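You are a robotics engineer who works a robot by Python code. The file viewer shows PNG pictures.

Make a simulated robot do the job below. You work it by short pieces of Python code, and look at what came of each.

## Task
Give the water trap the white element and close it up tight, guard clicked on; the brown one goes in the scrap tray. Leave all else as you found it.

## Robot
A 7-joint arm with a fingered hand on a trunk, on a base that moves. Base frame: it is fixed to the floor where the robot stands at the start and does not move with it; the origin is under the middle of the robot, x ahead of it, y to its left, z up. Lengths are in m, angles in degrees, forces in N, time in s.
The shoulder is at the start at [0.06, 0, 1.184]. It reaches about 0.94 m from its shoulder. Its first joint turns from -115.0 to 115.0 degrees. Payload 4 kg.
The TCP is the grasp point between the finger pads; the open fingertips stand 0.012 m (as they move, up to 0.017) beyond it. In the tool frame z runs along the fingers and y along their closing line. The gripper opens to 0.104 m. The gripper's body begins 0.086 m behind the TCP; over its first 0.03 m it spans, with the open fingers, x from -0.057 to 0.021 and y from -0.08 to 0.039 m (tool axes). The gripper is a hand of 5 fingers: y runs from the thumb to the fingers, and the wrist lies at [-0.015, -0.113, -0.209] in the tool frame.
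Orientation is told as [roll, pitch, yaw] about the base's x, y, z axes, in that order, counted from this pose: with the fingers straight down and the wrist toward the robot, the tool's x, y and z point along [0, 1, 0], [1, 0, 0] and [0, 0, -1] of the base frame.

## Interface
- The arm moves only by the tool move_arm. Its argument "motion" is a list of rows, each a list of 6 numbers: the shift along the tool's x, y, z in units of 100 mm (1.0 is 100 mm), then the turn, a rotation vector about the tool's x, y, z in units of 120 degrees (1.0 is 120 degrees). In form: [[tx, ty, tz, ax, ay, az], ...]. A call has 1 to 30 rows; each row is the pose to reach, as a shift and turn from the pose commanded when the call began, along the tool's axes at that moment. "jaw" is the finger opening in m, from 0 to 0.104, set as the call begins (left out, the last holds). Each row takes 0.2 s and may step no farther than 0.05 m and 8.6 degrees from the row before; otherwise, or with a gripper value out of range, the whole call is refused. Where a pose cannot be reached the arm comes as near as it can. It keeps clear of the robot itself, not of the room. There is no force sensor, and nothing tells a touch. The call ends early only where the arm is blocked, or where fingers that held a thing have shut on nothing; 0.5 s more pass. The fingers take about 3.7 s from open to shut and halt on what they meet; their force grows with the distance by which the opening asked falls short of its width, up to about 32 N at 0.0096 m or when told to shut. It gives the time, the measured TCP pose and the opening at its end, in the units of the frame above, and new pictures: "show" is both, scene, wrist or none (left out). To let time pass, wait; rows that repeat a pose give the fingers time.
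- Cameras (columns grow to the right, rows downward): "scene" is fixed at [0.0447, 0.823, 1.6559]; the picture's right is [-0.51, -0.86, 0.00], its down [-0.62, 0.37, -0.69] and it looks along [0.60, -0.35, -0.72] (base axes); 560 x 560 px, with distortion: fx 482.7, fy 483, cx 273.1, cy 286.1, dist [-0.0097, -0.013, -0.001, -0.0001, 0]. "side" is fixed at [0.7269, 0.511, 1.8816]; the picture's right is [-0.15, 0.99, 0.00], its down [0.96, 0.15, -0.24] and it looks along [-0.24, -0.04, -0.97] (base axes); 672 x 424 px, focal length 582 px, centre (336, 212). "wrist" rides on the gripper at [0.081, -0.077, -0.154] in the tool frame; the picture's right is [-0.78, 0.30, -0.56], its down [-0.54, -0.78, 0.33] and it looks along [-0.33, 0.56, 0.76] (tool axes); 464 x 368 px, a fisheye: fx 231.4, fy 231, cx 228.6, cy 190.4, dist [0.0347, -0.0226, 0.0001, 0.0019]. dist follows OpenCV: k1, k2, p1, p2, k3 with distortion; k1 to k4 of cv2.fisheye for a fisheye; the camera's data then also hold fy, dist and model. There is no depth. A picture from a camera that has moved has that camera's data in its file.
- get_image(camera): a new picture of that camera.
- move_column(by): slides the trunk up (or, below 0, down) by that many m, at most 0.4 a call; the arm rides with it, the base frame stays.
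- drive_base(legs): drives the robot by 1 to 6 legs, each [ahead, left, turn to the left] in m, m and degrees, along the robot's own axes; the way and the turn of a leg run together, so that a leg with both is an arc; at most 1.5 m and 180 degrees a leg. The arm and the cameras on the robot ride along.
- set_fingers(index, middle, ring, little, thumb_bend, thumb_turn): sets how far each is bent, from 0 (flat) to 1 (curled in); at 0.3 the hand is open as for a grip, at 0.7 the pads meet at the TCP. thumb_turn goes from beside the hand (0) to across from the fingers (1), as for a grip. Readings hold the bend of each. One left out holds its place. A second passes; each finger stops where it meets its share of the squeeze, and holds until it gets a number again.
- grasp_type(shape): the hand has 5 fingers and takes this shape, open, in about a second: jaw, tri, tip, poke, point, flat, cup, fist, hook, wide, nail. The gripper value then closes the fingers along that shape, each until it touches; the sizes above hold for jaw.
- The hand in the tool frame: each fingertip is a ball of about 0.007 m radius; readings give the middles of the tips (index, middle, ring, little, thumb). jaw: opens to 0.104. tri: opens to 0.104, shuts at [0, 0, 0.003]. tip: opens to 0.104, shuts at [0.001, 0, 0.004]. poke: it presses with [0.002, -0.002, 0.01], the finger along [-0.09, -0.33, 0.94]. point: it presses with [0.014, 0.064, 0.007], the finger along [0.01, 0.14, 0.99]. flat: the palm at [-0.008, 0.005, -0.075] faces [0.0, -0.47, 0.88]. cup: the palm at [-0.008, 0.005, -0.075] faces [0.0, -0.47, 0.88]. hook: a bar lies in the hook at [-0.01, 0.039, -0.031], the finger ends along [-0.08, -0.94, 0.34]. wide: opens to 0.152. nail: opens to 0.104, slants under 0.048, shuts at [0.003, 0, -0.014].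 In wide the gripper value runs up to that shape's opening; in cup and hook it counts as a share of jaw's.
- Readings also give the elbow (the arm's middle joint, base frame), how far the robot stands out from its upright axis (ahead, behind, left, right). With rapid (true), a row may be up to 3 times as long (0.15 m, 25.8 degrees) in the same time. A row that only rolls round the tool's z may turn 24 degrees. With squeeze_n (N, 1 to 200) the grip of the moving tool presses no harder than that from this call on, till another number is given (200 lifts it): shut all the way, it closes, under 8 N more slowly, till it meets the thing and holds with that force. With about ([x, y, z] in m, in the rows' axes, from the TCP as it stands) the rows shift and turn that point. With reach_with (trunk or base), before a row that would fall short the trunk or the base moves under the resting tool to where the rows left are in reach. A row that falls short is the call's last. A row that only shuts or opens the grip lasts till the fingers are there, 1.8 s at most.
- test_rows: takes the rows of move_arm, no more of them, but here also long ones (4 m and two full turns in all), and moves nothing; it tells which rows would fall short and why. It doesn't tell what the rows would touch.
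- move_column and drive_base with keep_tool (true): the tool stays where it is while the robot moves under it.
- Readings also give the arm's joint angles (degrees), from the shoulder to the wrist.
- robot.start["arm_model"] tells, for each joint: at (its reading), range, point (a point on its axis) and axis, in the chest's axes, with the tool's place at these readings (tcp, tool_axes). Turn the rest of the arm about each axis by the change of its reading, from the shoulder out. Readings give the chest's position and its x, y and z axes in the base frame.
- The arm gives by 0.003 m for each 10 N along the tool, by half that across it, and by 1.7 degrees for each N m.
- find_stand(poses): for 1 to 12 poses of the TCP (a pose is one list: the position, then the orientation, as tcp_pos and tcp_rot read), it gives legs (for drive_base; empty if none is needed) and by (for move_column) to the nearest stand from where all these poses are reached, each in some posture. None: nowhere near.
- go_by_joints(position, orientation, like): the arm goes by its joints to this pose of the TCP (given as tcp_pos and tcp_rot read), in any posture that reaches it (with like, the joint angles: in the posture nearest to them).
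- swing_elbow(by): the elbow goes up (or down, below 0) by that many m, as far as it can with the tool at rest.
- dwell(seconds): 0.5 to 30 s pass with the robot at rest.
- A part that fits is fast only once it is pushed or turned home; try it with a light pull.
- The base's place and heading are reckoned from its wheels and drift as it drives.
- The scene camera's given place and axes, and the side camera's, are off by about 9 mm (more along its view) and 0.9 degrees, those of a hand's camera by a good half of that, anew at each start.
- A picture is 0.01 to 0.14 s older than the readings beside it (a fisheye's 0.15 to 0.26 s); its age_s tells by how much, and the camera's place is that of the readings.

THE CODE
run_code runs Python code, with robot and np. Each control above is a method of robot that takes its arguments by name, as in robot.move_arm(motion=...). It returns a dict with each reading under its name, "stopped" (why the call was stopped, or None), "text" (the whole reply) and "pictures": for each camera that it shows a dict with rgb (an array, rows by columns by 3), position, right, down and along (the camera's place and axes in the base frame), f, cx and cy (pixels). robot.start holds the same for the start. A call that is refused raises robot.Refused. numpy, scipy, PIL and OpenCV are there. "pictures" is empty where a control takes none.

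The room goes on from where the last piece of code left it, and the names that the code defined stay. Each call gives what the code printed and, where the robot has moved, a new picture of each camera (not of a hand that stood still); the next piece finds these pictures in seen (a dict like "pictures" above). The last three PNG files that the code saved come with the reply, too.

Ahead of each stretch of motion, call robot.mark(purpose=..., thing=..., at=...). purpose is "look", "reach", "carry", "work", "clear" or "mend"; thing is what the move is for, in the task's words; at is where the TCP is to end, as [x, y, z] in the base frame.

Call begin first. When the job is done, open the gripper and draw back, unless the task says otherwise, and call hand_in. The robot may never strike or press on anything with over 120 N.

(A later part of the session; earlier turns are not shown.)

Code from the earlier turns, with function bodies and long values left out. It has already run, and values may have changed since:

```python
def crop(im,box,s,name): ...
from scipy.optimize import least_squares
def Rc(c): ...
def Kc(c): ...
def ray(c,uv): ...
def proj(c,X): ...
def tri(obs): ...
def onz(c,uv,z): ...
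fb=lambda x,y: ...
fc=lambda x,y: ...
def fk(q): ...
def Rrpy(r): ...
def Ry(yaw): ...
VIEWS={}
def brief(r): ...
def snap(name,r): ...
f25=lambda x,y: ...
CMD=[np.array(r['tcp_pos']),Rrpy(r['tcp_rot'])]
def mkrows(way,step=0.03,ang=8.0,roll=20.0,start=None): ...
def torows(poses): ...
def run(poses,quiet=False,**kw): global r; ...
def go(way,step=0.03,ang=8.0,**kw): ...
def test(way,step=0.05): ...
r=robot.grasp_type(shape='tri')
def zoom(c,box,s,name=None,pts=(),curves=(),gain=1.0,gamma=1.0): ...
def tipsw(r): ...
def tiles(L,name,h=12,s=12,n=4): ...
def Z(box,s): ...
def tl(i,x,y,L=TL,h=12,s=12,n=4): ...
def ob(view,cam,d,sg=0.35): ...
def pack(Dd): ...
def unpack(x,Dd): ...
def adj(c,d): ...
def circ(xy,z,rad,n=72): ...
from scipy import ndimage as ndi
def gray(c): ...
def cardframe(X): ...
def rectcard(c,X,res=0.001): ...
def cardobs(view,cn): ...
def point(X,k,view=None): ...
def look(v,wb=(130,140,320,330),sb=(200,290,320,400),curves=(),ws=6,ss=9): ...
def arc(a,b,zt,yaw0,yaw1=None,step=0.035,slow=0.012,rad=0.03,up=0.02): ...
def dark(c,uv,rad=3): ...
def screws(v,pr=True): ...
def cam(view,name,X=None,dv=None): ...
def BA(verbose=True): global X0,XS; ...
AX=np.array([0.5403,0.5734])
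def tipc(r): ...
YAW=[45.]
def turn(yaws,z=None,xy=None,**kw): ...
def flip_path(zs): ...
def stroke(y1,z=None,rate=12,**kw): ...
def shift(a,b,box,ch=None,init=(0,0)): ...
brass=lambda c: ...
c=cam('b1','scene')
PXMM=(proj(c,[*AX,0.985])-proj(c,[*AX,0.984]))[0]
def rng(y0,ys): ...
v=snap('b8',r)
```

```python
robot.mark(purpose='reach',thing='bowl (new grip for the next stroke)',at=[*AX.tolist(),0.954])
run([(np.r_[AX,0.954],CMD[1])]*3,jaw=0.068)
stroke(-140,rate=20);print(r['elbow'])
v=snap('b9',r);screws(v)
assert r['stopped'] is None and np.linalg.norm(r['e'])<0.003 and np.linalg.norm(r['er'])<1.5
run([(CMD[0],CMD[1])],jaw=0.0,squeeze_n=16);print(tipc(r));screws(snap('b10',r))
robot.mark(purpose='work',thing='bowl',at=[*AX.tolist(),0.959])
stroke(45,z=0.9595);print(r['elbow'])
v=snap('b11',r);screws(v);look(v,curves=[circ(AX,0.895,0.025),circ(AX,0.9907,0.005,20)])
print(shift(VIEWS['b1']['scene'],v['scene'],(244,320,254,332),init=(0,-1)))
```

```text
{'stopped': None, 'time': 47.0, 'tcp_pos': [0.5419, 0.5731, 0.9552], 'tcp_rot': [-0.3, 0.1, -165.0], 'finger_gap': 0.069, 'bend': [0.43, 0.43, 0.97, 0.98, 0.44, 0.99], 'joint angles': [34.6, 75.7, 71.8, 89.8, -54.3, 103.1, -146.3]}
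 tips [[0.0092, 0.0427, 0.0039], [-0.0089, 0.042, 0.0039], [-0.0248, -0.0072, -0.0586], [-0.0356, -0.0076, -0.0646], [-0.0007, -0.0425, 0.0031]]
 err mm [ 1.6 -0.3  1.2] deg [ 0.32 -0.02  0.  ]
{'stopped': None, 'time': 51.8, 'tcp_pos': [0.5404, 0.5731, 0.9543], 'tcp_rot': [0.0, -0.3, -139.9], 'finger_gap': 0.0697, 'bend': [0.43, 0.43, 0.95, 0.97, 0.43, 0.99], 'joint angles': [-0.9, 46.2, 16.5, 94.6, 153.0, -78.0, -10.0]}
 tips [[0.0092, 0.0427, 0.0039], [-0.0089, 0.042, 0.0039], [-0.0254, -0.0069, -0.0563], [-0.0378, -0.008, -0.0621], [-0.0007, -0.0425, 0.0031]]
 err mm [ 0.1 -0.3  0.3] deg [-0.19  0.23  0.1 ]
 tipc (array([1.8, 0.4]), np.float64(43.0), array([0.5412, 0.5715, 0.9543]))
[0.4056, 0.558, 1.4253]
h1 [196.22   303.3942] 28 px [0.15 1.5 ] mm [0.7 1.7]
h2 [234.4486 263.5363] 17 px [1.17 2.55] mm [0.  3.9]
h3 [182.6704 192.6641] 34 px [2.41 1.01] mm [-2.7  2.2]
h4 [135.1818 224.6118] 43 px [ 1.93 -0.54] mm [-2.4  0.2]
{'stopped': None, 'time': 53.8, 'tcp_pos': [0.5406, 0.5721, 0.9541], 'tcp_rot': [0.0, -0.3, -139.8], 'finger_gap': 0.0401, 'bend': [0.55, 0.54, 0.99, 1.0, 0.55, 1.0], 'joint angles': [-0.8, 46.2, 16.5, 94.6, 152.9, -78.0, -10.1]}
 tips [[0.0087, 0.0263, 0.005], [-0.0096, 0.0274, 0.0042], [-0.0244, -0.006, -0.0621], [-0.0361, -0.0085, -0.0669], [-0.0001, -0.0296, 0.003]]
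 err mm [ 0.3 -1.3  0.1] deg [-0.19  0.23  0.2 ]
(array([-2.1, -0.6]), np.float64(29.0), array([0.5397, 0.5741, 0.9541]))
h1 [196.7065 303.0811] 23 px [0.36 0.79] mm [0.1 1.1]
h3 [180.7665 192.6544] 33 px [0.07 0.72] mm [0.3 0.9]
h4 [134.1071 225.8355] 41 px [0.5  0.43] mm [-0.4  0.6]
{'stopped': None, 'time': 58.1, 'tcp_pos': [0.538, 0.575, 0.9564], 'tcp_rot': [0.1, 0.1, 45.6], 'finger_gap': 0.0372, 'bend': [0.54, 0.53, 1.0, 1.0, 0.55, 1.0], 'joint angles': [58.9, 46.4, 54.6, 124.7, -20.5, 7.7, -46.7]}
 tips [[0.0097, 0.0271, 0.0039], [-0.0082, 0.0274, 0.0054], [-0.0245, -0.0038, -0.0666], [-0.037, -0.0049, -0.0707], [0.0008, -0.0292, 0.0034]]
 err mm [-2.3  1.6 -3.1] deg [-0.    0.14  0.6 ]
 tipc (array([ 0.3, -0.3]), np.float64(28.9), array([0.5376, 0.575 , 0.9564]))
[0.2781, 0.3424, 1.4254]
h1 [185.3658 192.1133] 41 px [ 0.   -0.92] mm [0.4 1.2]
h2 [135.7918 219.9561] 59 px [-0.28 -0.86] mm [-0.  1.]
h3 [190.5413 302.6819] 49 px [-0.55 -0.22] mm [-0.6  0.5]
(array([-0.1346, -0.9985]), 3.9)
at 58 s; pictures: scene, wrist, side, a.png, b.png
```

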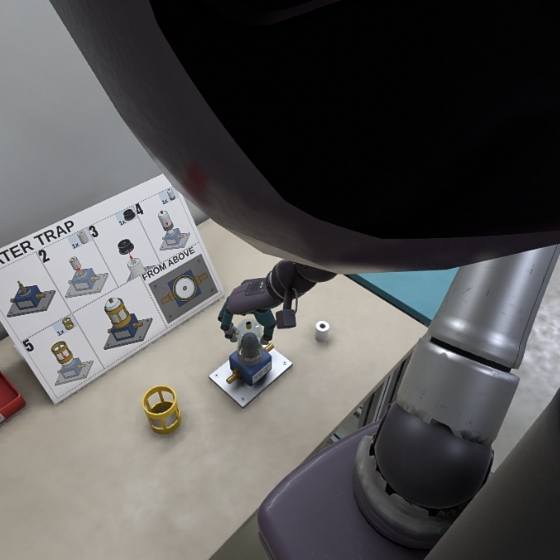

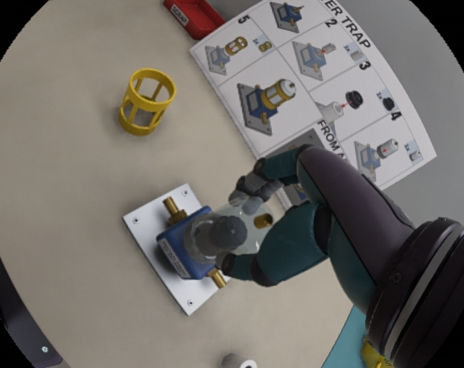

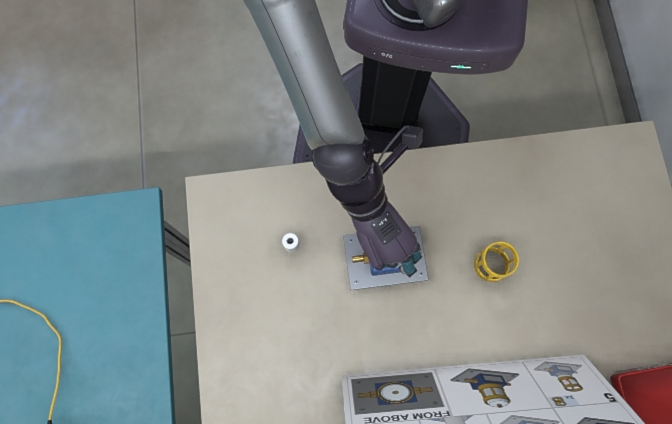

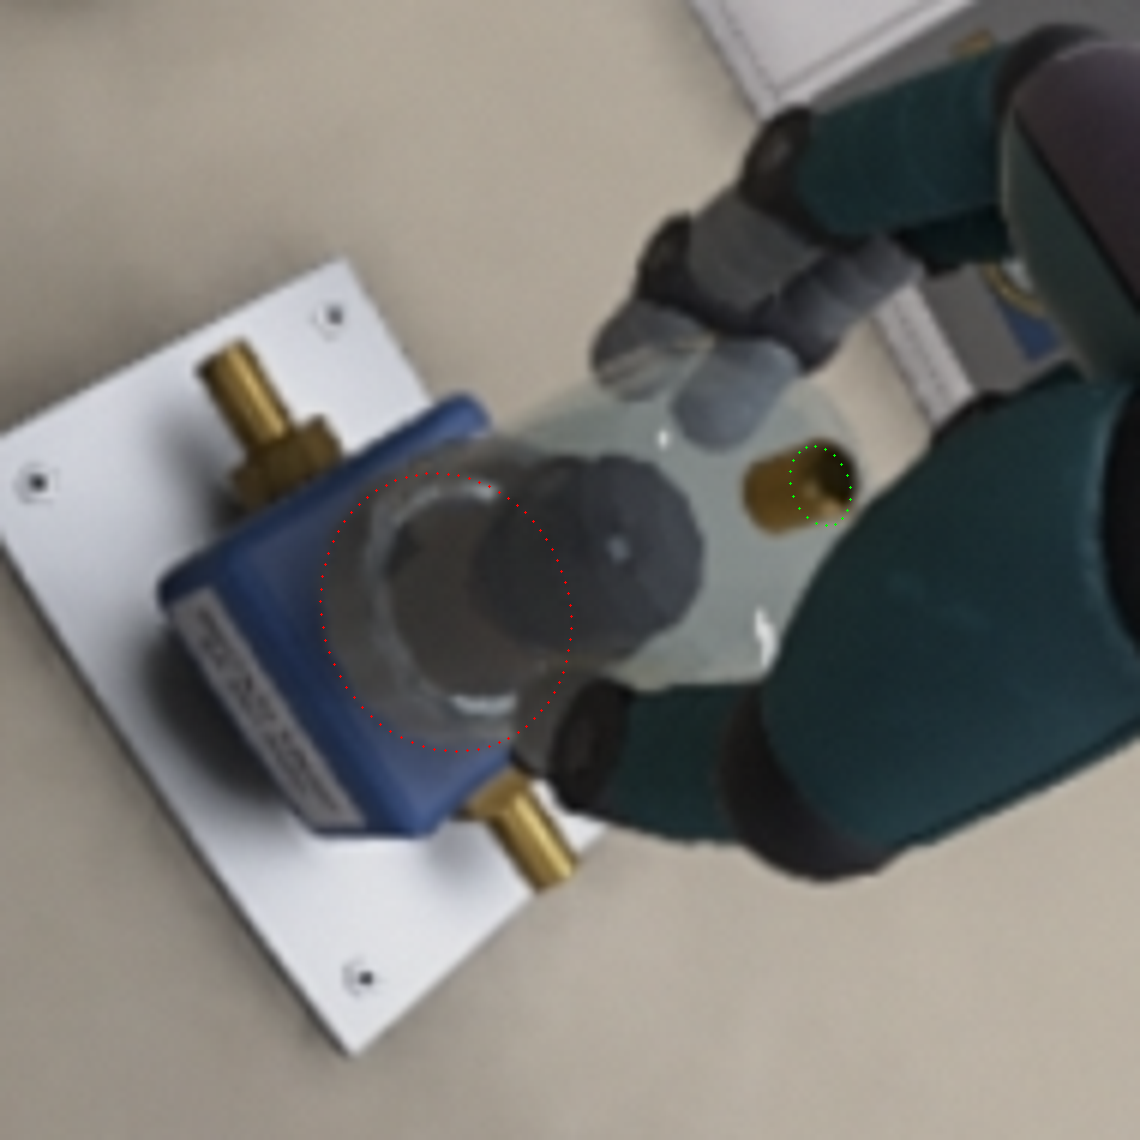

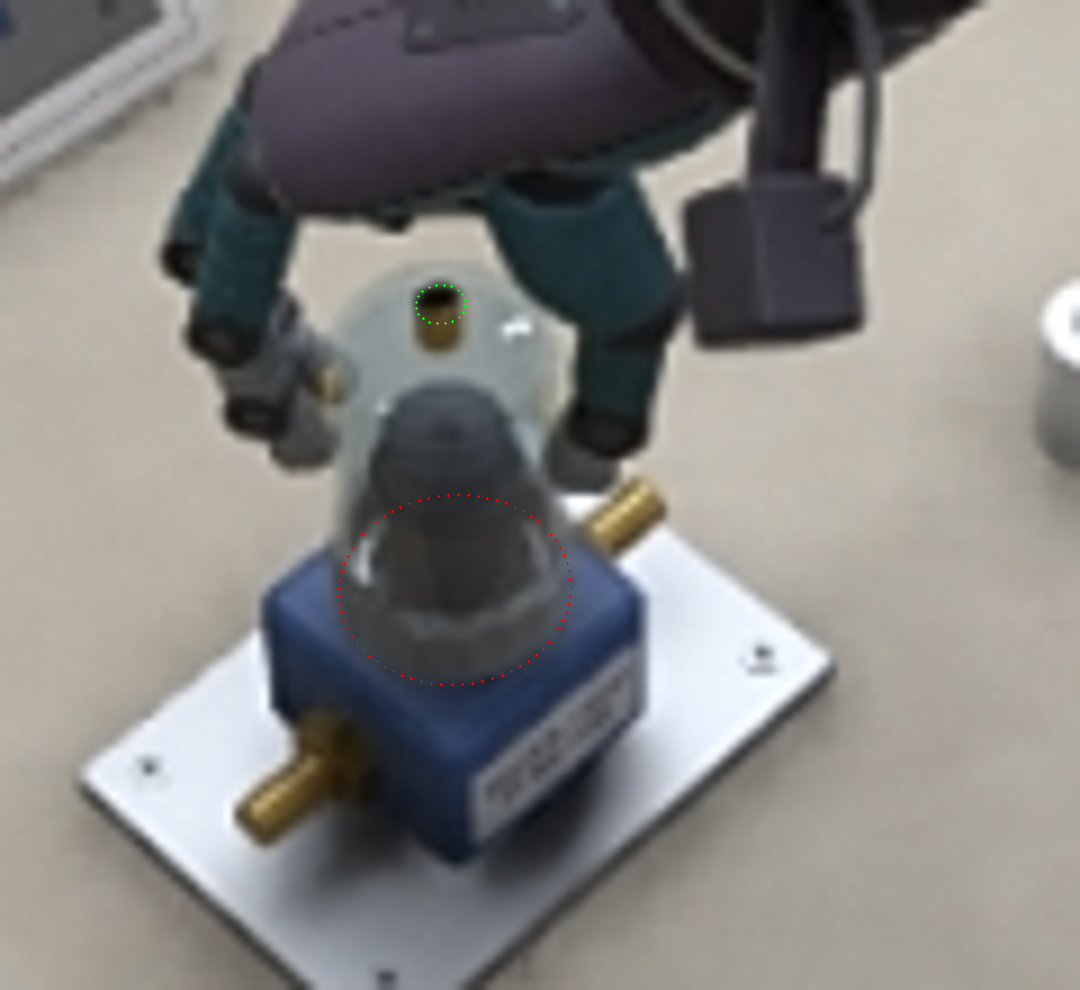

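```python
robot.mark(purpose='work',thing='bowl',at=[*AX.tolist(),0.960])
stroke(145,z=0.9605);print(r['elbow'])
v=snap('b12',r);screws(v);look(v,curves=[circ(AX,0.895,0.025),circ(AX,0.992,0.005,20)])
```

```text
{'stopped': None, 'time': 60.8, 'tcp_pos': [0.5387, 0.5725, 0.9563], 'tcp_rot': [0.2, -0.2, 145.3], 'finger_gap': 0.0383, 'bend': [0.54, 0.53, 1.0, 1.0, 0.55, 1.0], 'joint angles': [45.7, 73.0, 69.7, 91.4, -36.9, 83.9, -114.9]}
 tips [[0.0105, 0.027, 0.0044], [-0.0083, 0.0289, 0.0049], [-0.0245, -0.0038, -0.0666], [-0.037, -0.0049, -0.0707], [0.0003, -0.0285, 0.003]]
 err mm [-1.6 -0.9 -4.2] deg [-0.05  0.28  0.3 ]
 tipc (array([-1.7,  0.5]), np.float64(29.1), array([0.5392, 0.5742, 0.9563]))
[0.3812, 0.3133, 1.287]
h1 [235.0771 255.7633] 15 px [0.8 1. ] mm [1.6 1. ]
h2 [210.5227 203.6523] 15 px [-0.78 -0.79] mm [-1.2 -1. ]
h3 [131.4073 234.8651] 30 px [-1.21  0.46] mm [ 0.4 -1.5]
h4 [160.5459 296.2978] 53 px [-0.06  0.25] mm [ 0.3 -0.1]
at 61 s; pictures: scene, wrist, side, a.png, b.png
```

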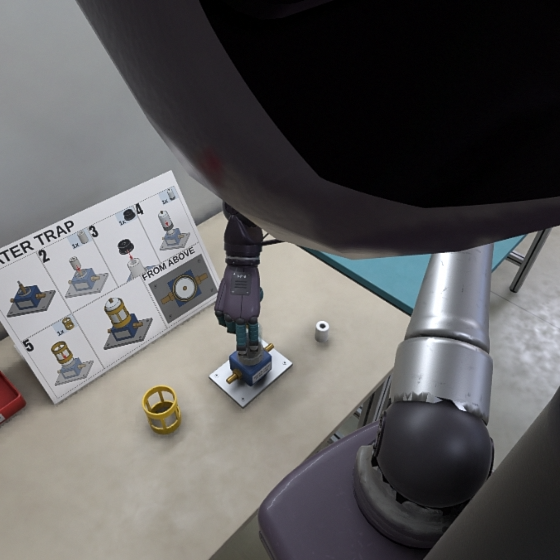

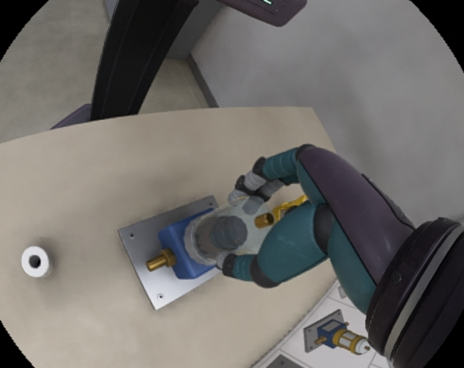

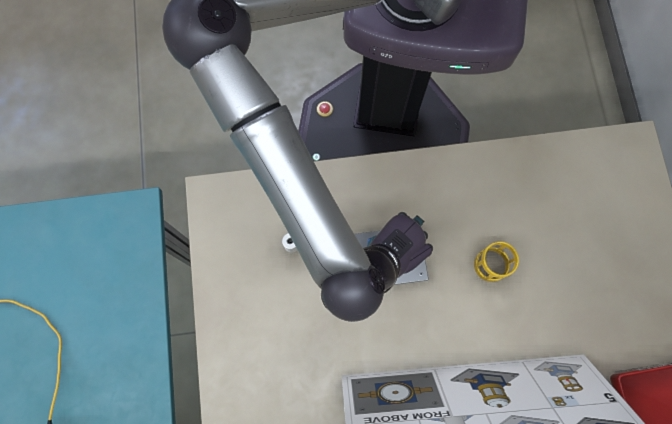

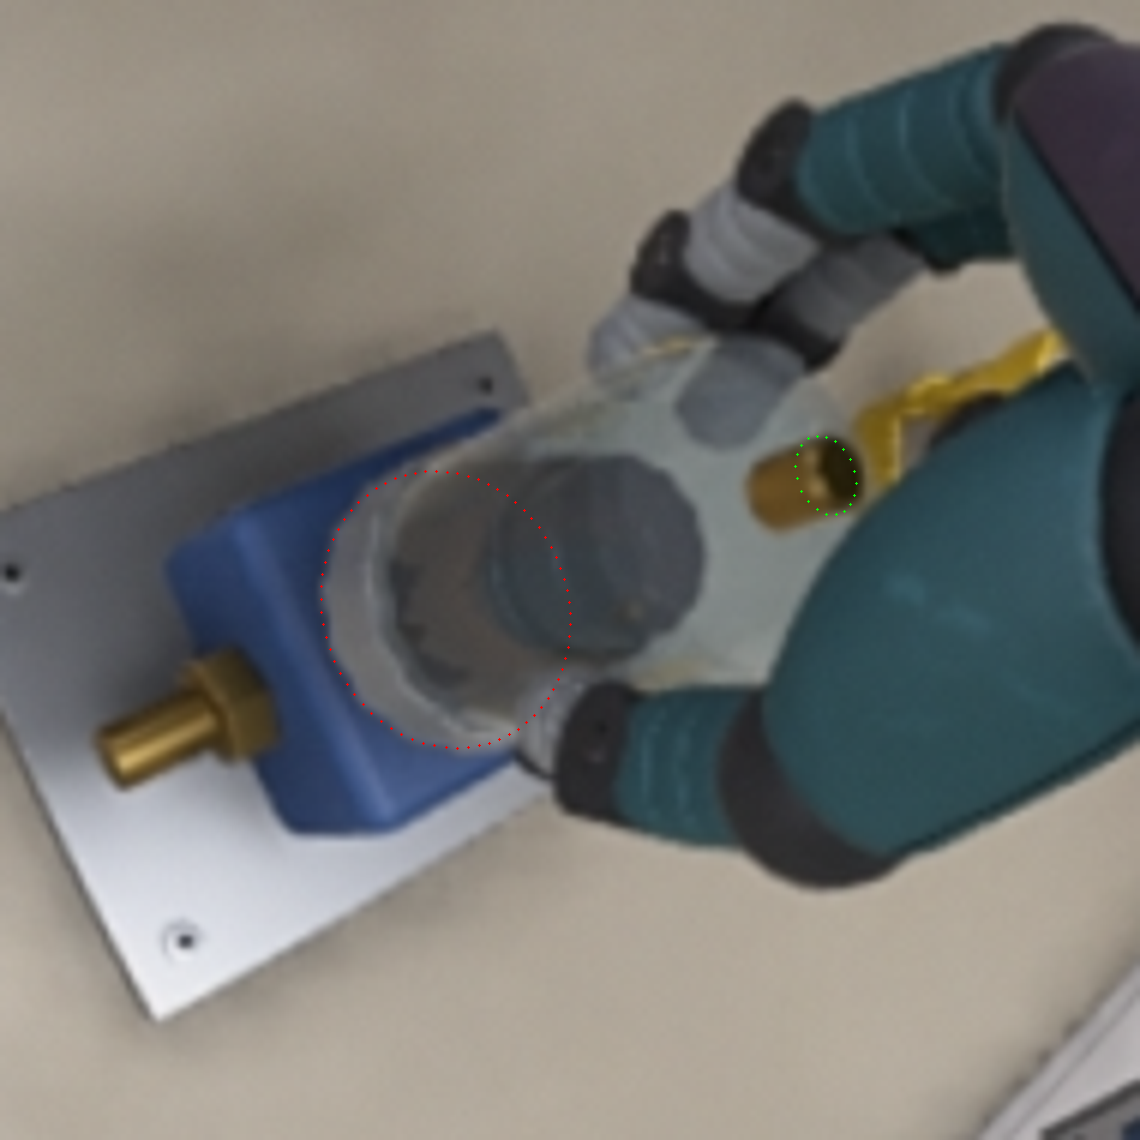

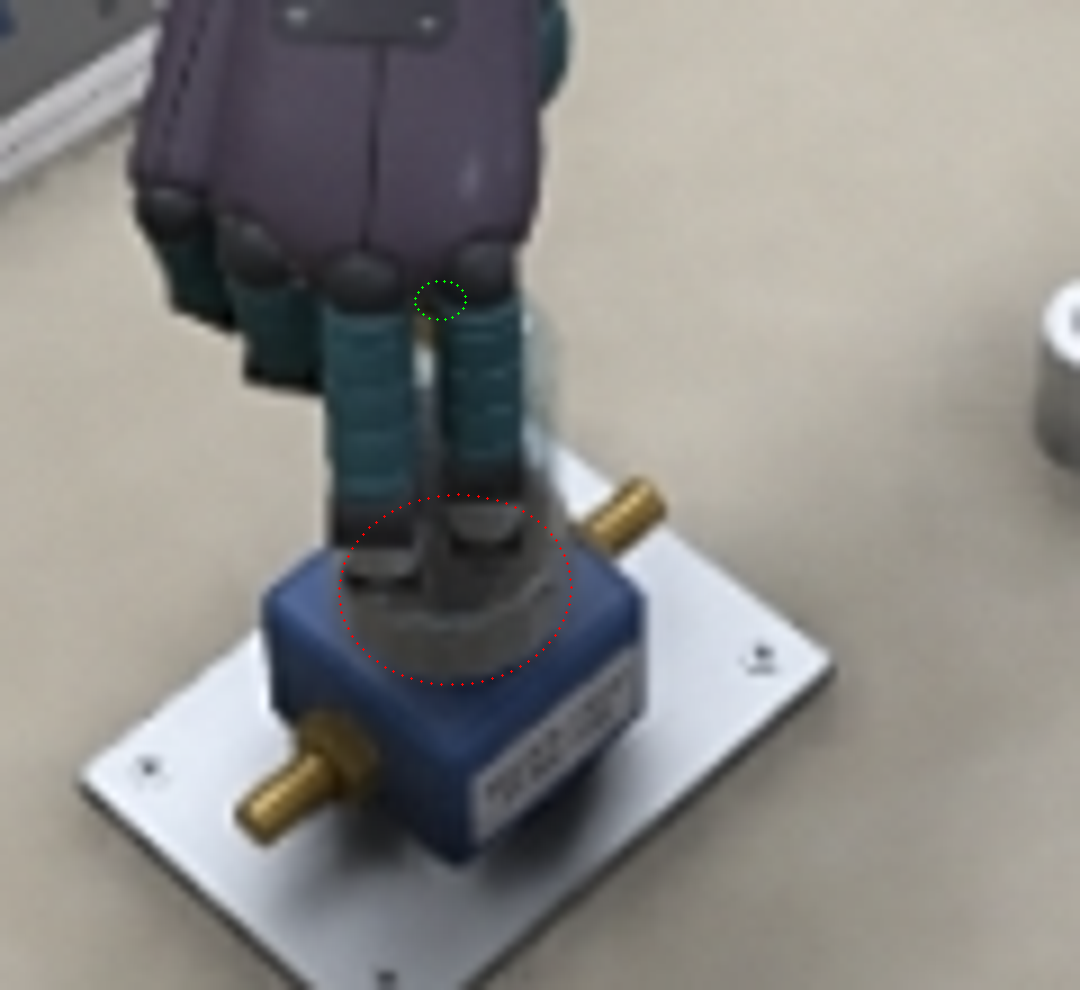

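```python
robot.mark(purpose='work',thing='bowl',at=[*AX.tolist(),0.9605])
stroke(195,z=0.9607);v=snap('b13',r)
if r['e'][2]<-0.0028:
    robot.mark(purpose='reach',thing='bowl (new grip for the next stroke)',at=[*AX.tolist(),0.955])
    run([(np.r_[AX,0.955],CMD[1])]*3,jaw=0.068)
    stroke(-140,rate=20)
    assert r['stopped'] is None and np.linalg.norm(r['e'])<0.003 and np.linalg.norm(r['er'])<1.5
    run([(CMD[0],CMD[1])],jaw=0.0,squeeze_n=16);print(tipc(r));screws(snap('b14',r))
    robot.mark(purpose='work',thing='bowl',at=[*AX.tolist(),0.961])
    stroke(45,z=0.961);print(r['elbow'])
    v=snap('b15',r)
    print(shift(VIEWS['b1']['scene'],v['scene'],(244,320,254,332),init=(0,-1.5)))
screws(v);look(v,curves=[circ(AX,0.895,0.025),circ(AX,0.993,0.005,20)])
```

```text
{'stopped': None, 'time': 62.5, 'tcp_pos': [0.5399, 0.5728, 0.9571], 'tcp_rot': [0.2, 0.0, -164.8], 'finger_gap': 0.0382, 'bend': [0.55, 0.53, 1.0, 1.0, 0.55, 1.0], 'joint angles': [34.0, 73.3, 69.7, 90.2, -52.5, 101.6, -147.4]}
 tips [[0.0086, 0.027, 0.0039], [-0.0079, 0.0286, 0.005], [-0.0245, -0.0038, -0.0666], [-0.037, -0.0049, -0.0707], [0.0003, -0.0285, 0.003]]
 err mm [-0.4 -0.6 -3.6] deg [-0.19 -0.05  0.2 ]
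 tipc (array([-2.3,  0.3]), np.float64(28.9), array([0.539 , 0.575 , 0.9571]))
{'stopped': None, 'time': 63.7, 'tcp_pos': [0.5405, 0.5736, 0.954], 'tcp_rot': [0.0, 0.2, -165.0], 'finger_gap': 0.0702, 'bend': [0.43, 0.43, 0.97, 0.98, 0.43, 0.99], 'joint angles': [34.0, 73.5, 69.5, 90.2, -52.6, 101.2, -147.4]}
 tips [[0.0086, 0.0402, 0.0035], [-0.0083, 0.0419, 0.0042], [-0.0249, -0.0068, -0.0589], [-0.0368, -0.0076, -0.0649], [0.0005, -0.0426, 0.0029]]
 err mm [ 0.2  0.2 -1. ] deg [ 0.05 -0.19  0.  ]
{'stopped': None, 'time': 68.5, 'tcp_pos': [0.5399, 0.5733, 0.9551], 'tcp_rot': [0.1, -0.1, -140.0], 'finger_gap': 0.0703, 'bend': [0.44, 0.43, 0.95, 0.96, 0.43, 0.99], 'joint angles': [-1.9, 45.9, 15.2, 94.7, 153.8, -77.7, -10.7]}
 tips [[0.008, 0.041, 0.004], [-0.0083, 0.0419, 0.0042], [-0.0255, -0.0069, -0.0551], [-0.0354, -0.0077, -0.0618], [-0.0003, -0.042, 0.0024]]
 err mm [-0.4 -0.1  0.1] deg [-0.14  0.01  0.  ]
 tipc (array([-2.4,  0.1]), np.float64(42.2), array([0.5382, 0.5751, 0.9551]))
{'stopped': None, 'time': 70.5, 'tcp_pos': [0.5396, 0.573, 0.9551], 'tcp_rot': [0.0, -0.2, -139.8], 'finger_gap': 0.0408, 'bend': [0.55, 0.54, 0.98, 1.0, 0.54, 1.0], 'joint angles': [-1.9, 45.9, 15.2, 94.8, 153.7, -77.6, -10.8]}
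 tips [[0.0089, 0.0274, 0.004], [-0.0084, 0.0282, 0.0035], [-0.0254, -0.007, -0.059], [-0.0358, -0.0077, -0.0668], [-0.0008, -0.0292, 0.0024]]
 err mm [-0.7 -0.4  0.1] deg [-0.13  0.15  0.2 ]
(array([-1., -0.]), np.float64(29.2), array([0.539 , 0.5738, 0.9551]))
h1 [196.1827 302.5861] 24 px [1.08 0.43] mm [-1.   1.2]
h3 [180.6533 192.1759] 30 px [0.59 0.13] mm [-0.7  0.4]
h4 [133.838  225.2761] 33 px [0.92 0.14] mm [-1.   0.5]
{'stopped': None, 'time': 74.6, 'tcp_pos': [0.5383, 0.5745, 0.9581], 'tcp_rot': [-0.2, 0.1, 45.2], 'finger_gap': 0.0377, 'bend': [0.54, 0.53, 1.0, 1.0, 0.55, 1.0], 'joint angles': [59.1, 46.2, 54.8, 124.9, -21.6, 7.4, -45.6]}
 tips [[0.0085, 0.0279, 0.0046], [-0.0078, 0.0282, 0.0048], [-0.0246, -0.0042, -0.0666], [-0.0368, -0.0057, -0.0711], [0.0007, -0.0274, 0.0024]]
 err mm [-2.   1.1 -2.9] deg [-0.21 -0.07  0.2 ]
 tipc (array([-0.1,  0.9]), np.float64(28.3), array([0.5391, 0.575 , 0.9581]))
[0.2798, 0.3394, 1.4255]
(array([-0.062 , -1.4539]), 3.1)
h1 [183.3604 191.7778] 37 px [-0.93 -0.9 ] mm [-0.9  1.4]
h2 [134.3143 221.0562] 46 px [-0.67  0.63] mm [-1.  -0.5]
h3 [191.3584 302.0436] 49 px [ 1.42 -0.45] mm [ 1.9 -0.2]
at 75 s; pictures: scene, wrist, side, a.png, b.png
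```

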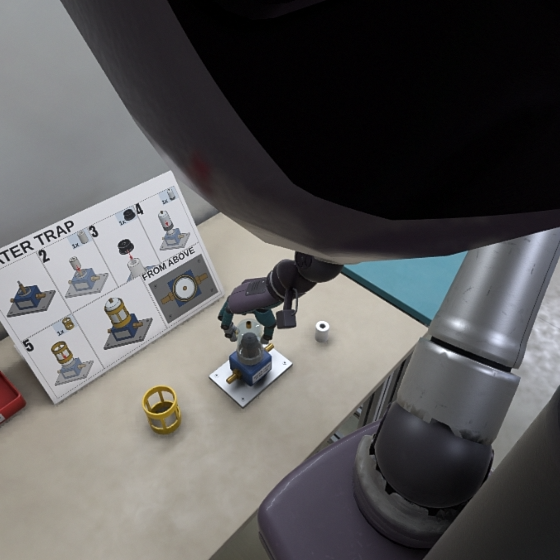

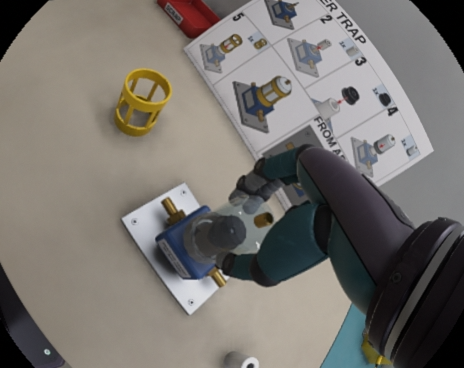

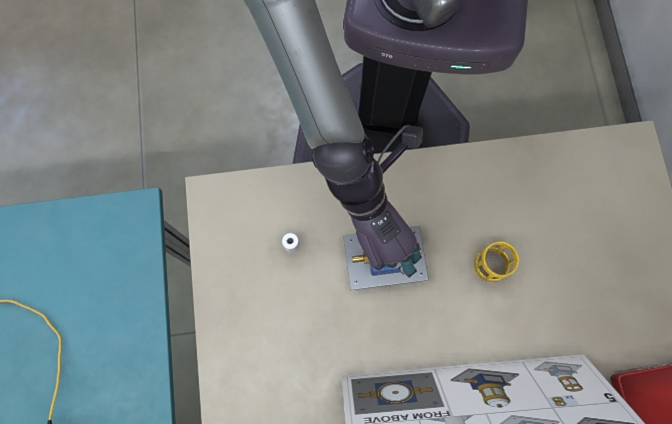

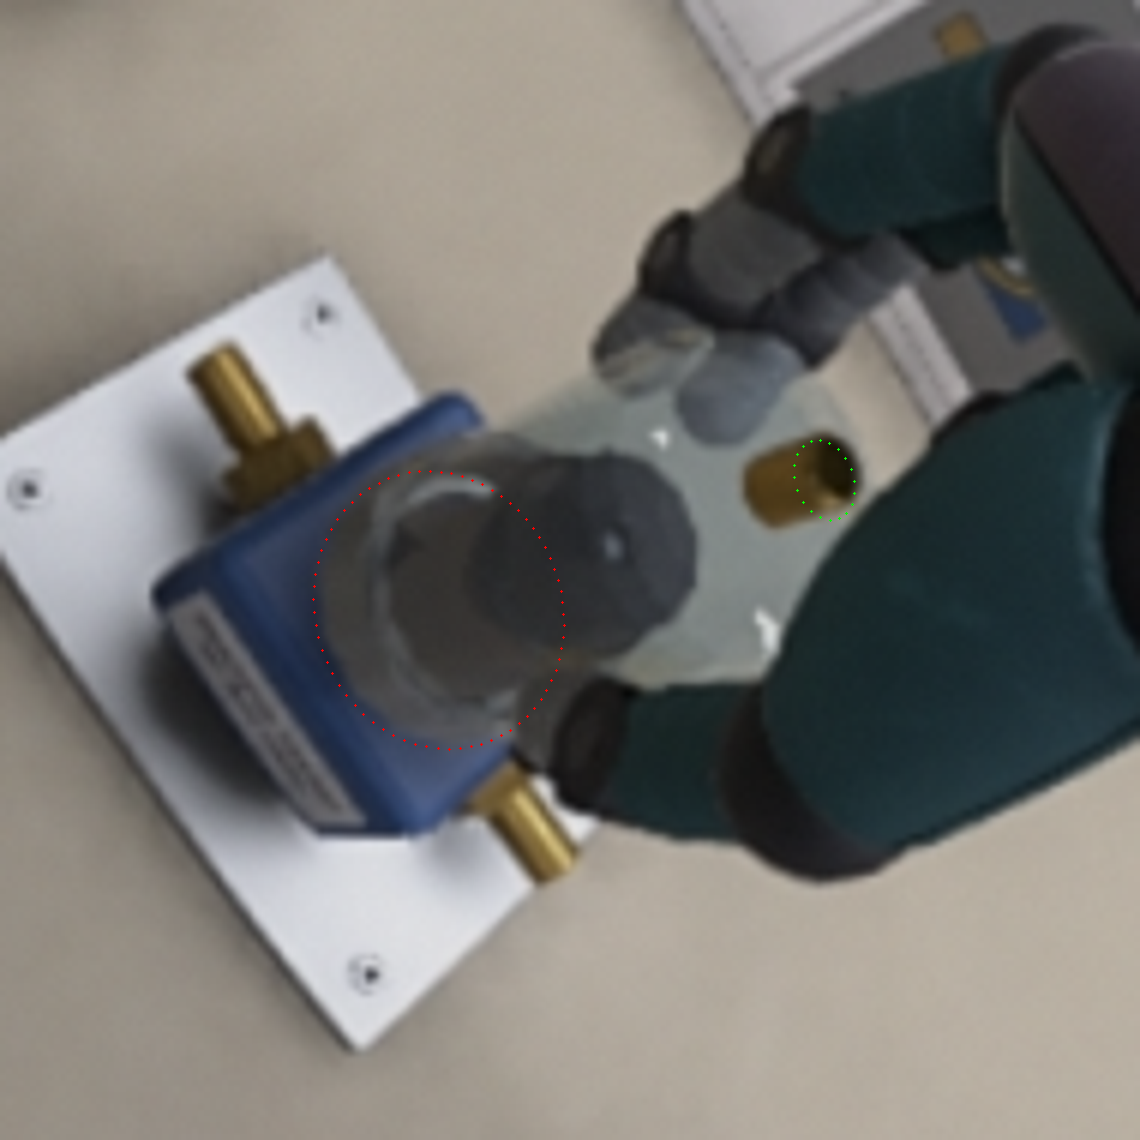

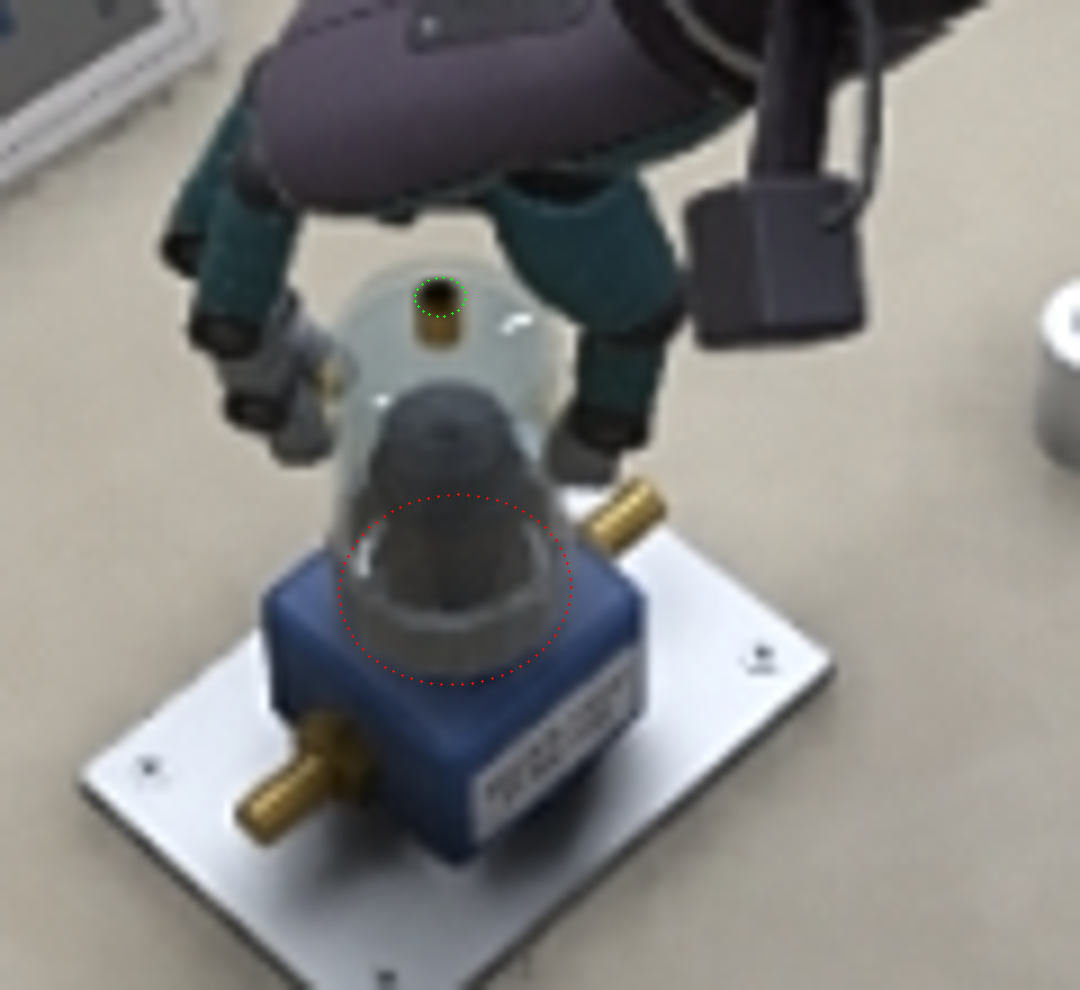

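```python
robot.mark(purpose='work',thing='bowl',at=[*AX.tolist(),0.962])
stroke(195,z=0.962);v=snap('b16',r)
screws(v);look(v,curves=[circ(AX,0.895,0.025),circ(AX,0.9934,0.005,20)])
```

```text
{'stopped': None, 'time': 78.1, 'tcp_pos': [0.54, 0.5725, 0.9629], 'tcp_rot': [-0.2, 0.1, -165.0], 'finger_gap': 0.0395, 'bend': [0.55, 0.54, 1.0, 1.0, 0.55, 1.0], 'joint angles': [34.3, 73.3, 70.5, 89.9, -52.2, 102.3, -147.2]}
 tips [[0.0093, 0.0262, 0.0045], [-0.0079, 0.0276, 0.0039], [-0.0246, -0.0042, -0.0666], [-0.0368, -0.0057, -0.0711], [0.0, -0.0301, 0.003]]
 err mm [-0.3 -0.9  0.9] deg [ 0.22 -0.04  0.  ]
 tipc (array([-1.6, -0.9]), np.float64(29.2), array([0.5405, 0.5743, 0.9629]))
h1 [215.0808 290.7102] 25 px [ 1.83 -0.71] mm [-2.3  1.7]
h3 [157.8971 198.0166] 29 px [-0.05  0.3 ] mm [0.3 0.2]
h4 [131.1754 252.49  ] 40 px [0.87 0.55] mm [-0.2  1.1]
at 78 s; pictures: scene, wrist, side, a.png, b.png
```

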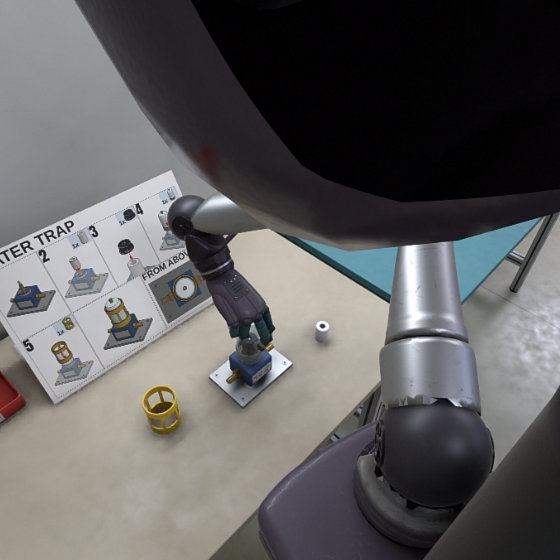

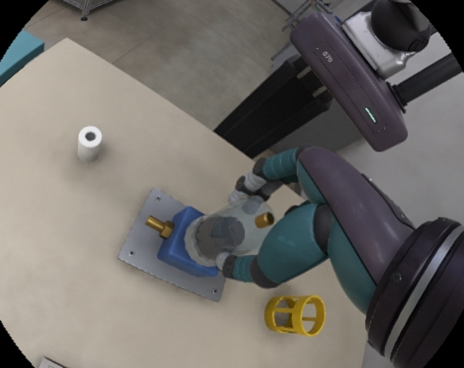

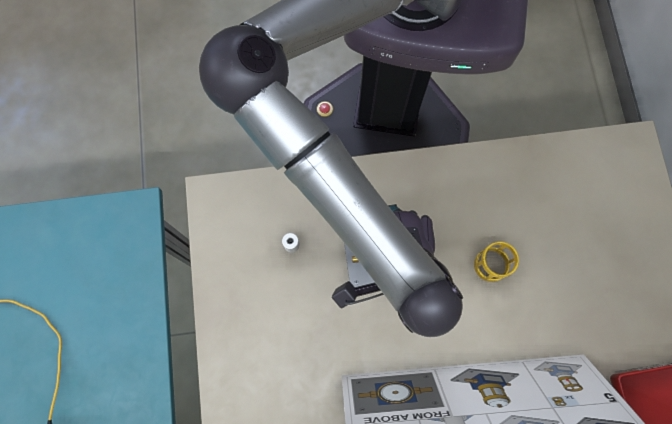

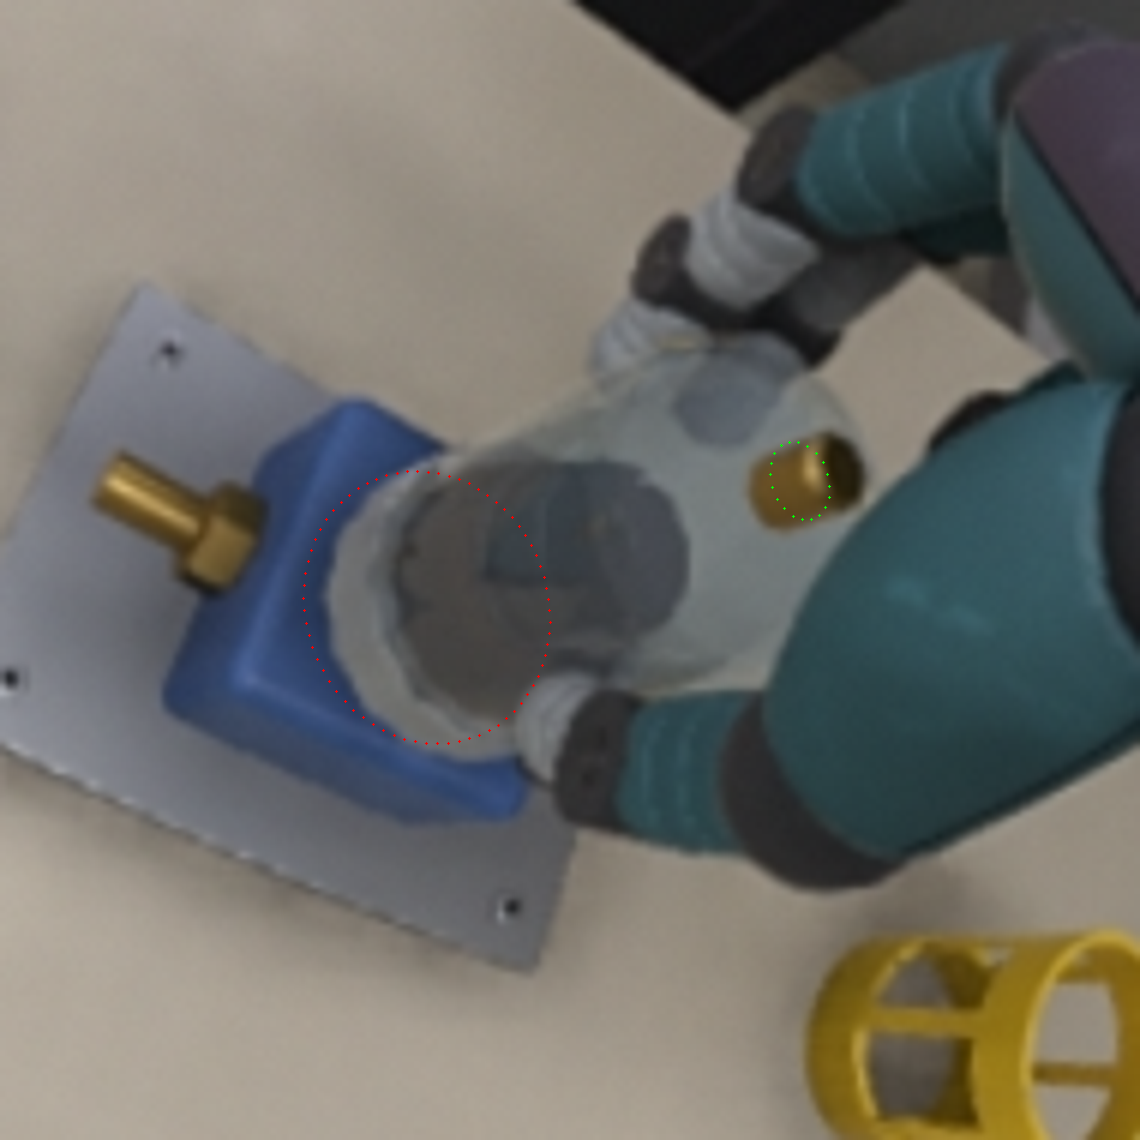

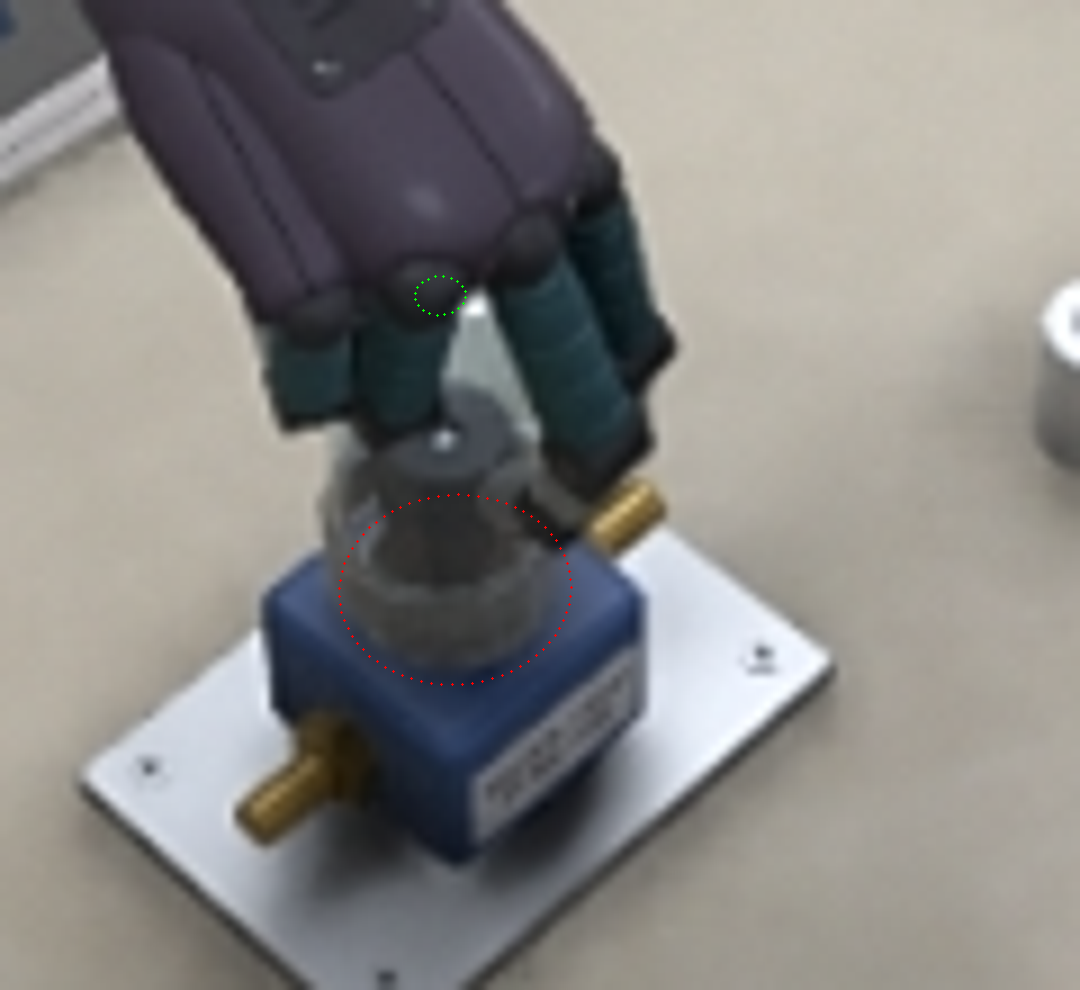

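```python
BP=np.array([0.42,0.68])
robot.mark(purpose='carry',thing='bowl',at=[*BP.tolist(),0.897])
w=arc(CMD[0],[*BP,0.915],(1.028,0.94),195,90,up=0.016,slow=0.01)
print(len(mkrows(w)));print(robot.test_rows(motion=torows(mkrows(w)))['text'].split('\n')[0])
go(w);YAW[0]=90
v=snap('b17',r);t=np.array(r['tcp_pos'])
print(proj(cam(v,'scene'),t))
look(v,sb=(170,360,290,480),curves=[circ(t,t[2]-0.058,0.025),circ(t,t[2]+0.037,0.005,20)])
```

```text
22
every row is in reach
{'stopped': None, 'time': 83.0, 'tcp_pos': [0.4206, 0.6758, 0.9149], 'tcp_rot': [-0.1, 0.1, 89.9], 'finger_gap': 0.0391, 'bend': [0.55, 0.54, 1.0, 1.0, 0.55, 1.0], 'joint angles': [46.7, 55.1, 53.8, 131.5, -19.4, 14.7, -78.3]}
 tips [[0.0093, 0.0262, 0.0045], [-0.0079, 0.0276, 0.0039], [-0.0246, -0.0042, -0.0666], [-0.0368, -0.0057, -0.0711], [0.0, -0.0301, 0.003]]
 err mm [ 0.6 -4.2 -0.1] deg [-0.1 -0.1 -0.1]
[[230.132  422.8307]]
at 83 s; pictures: scene, wrist, side, a.png, b.png
```

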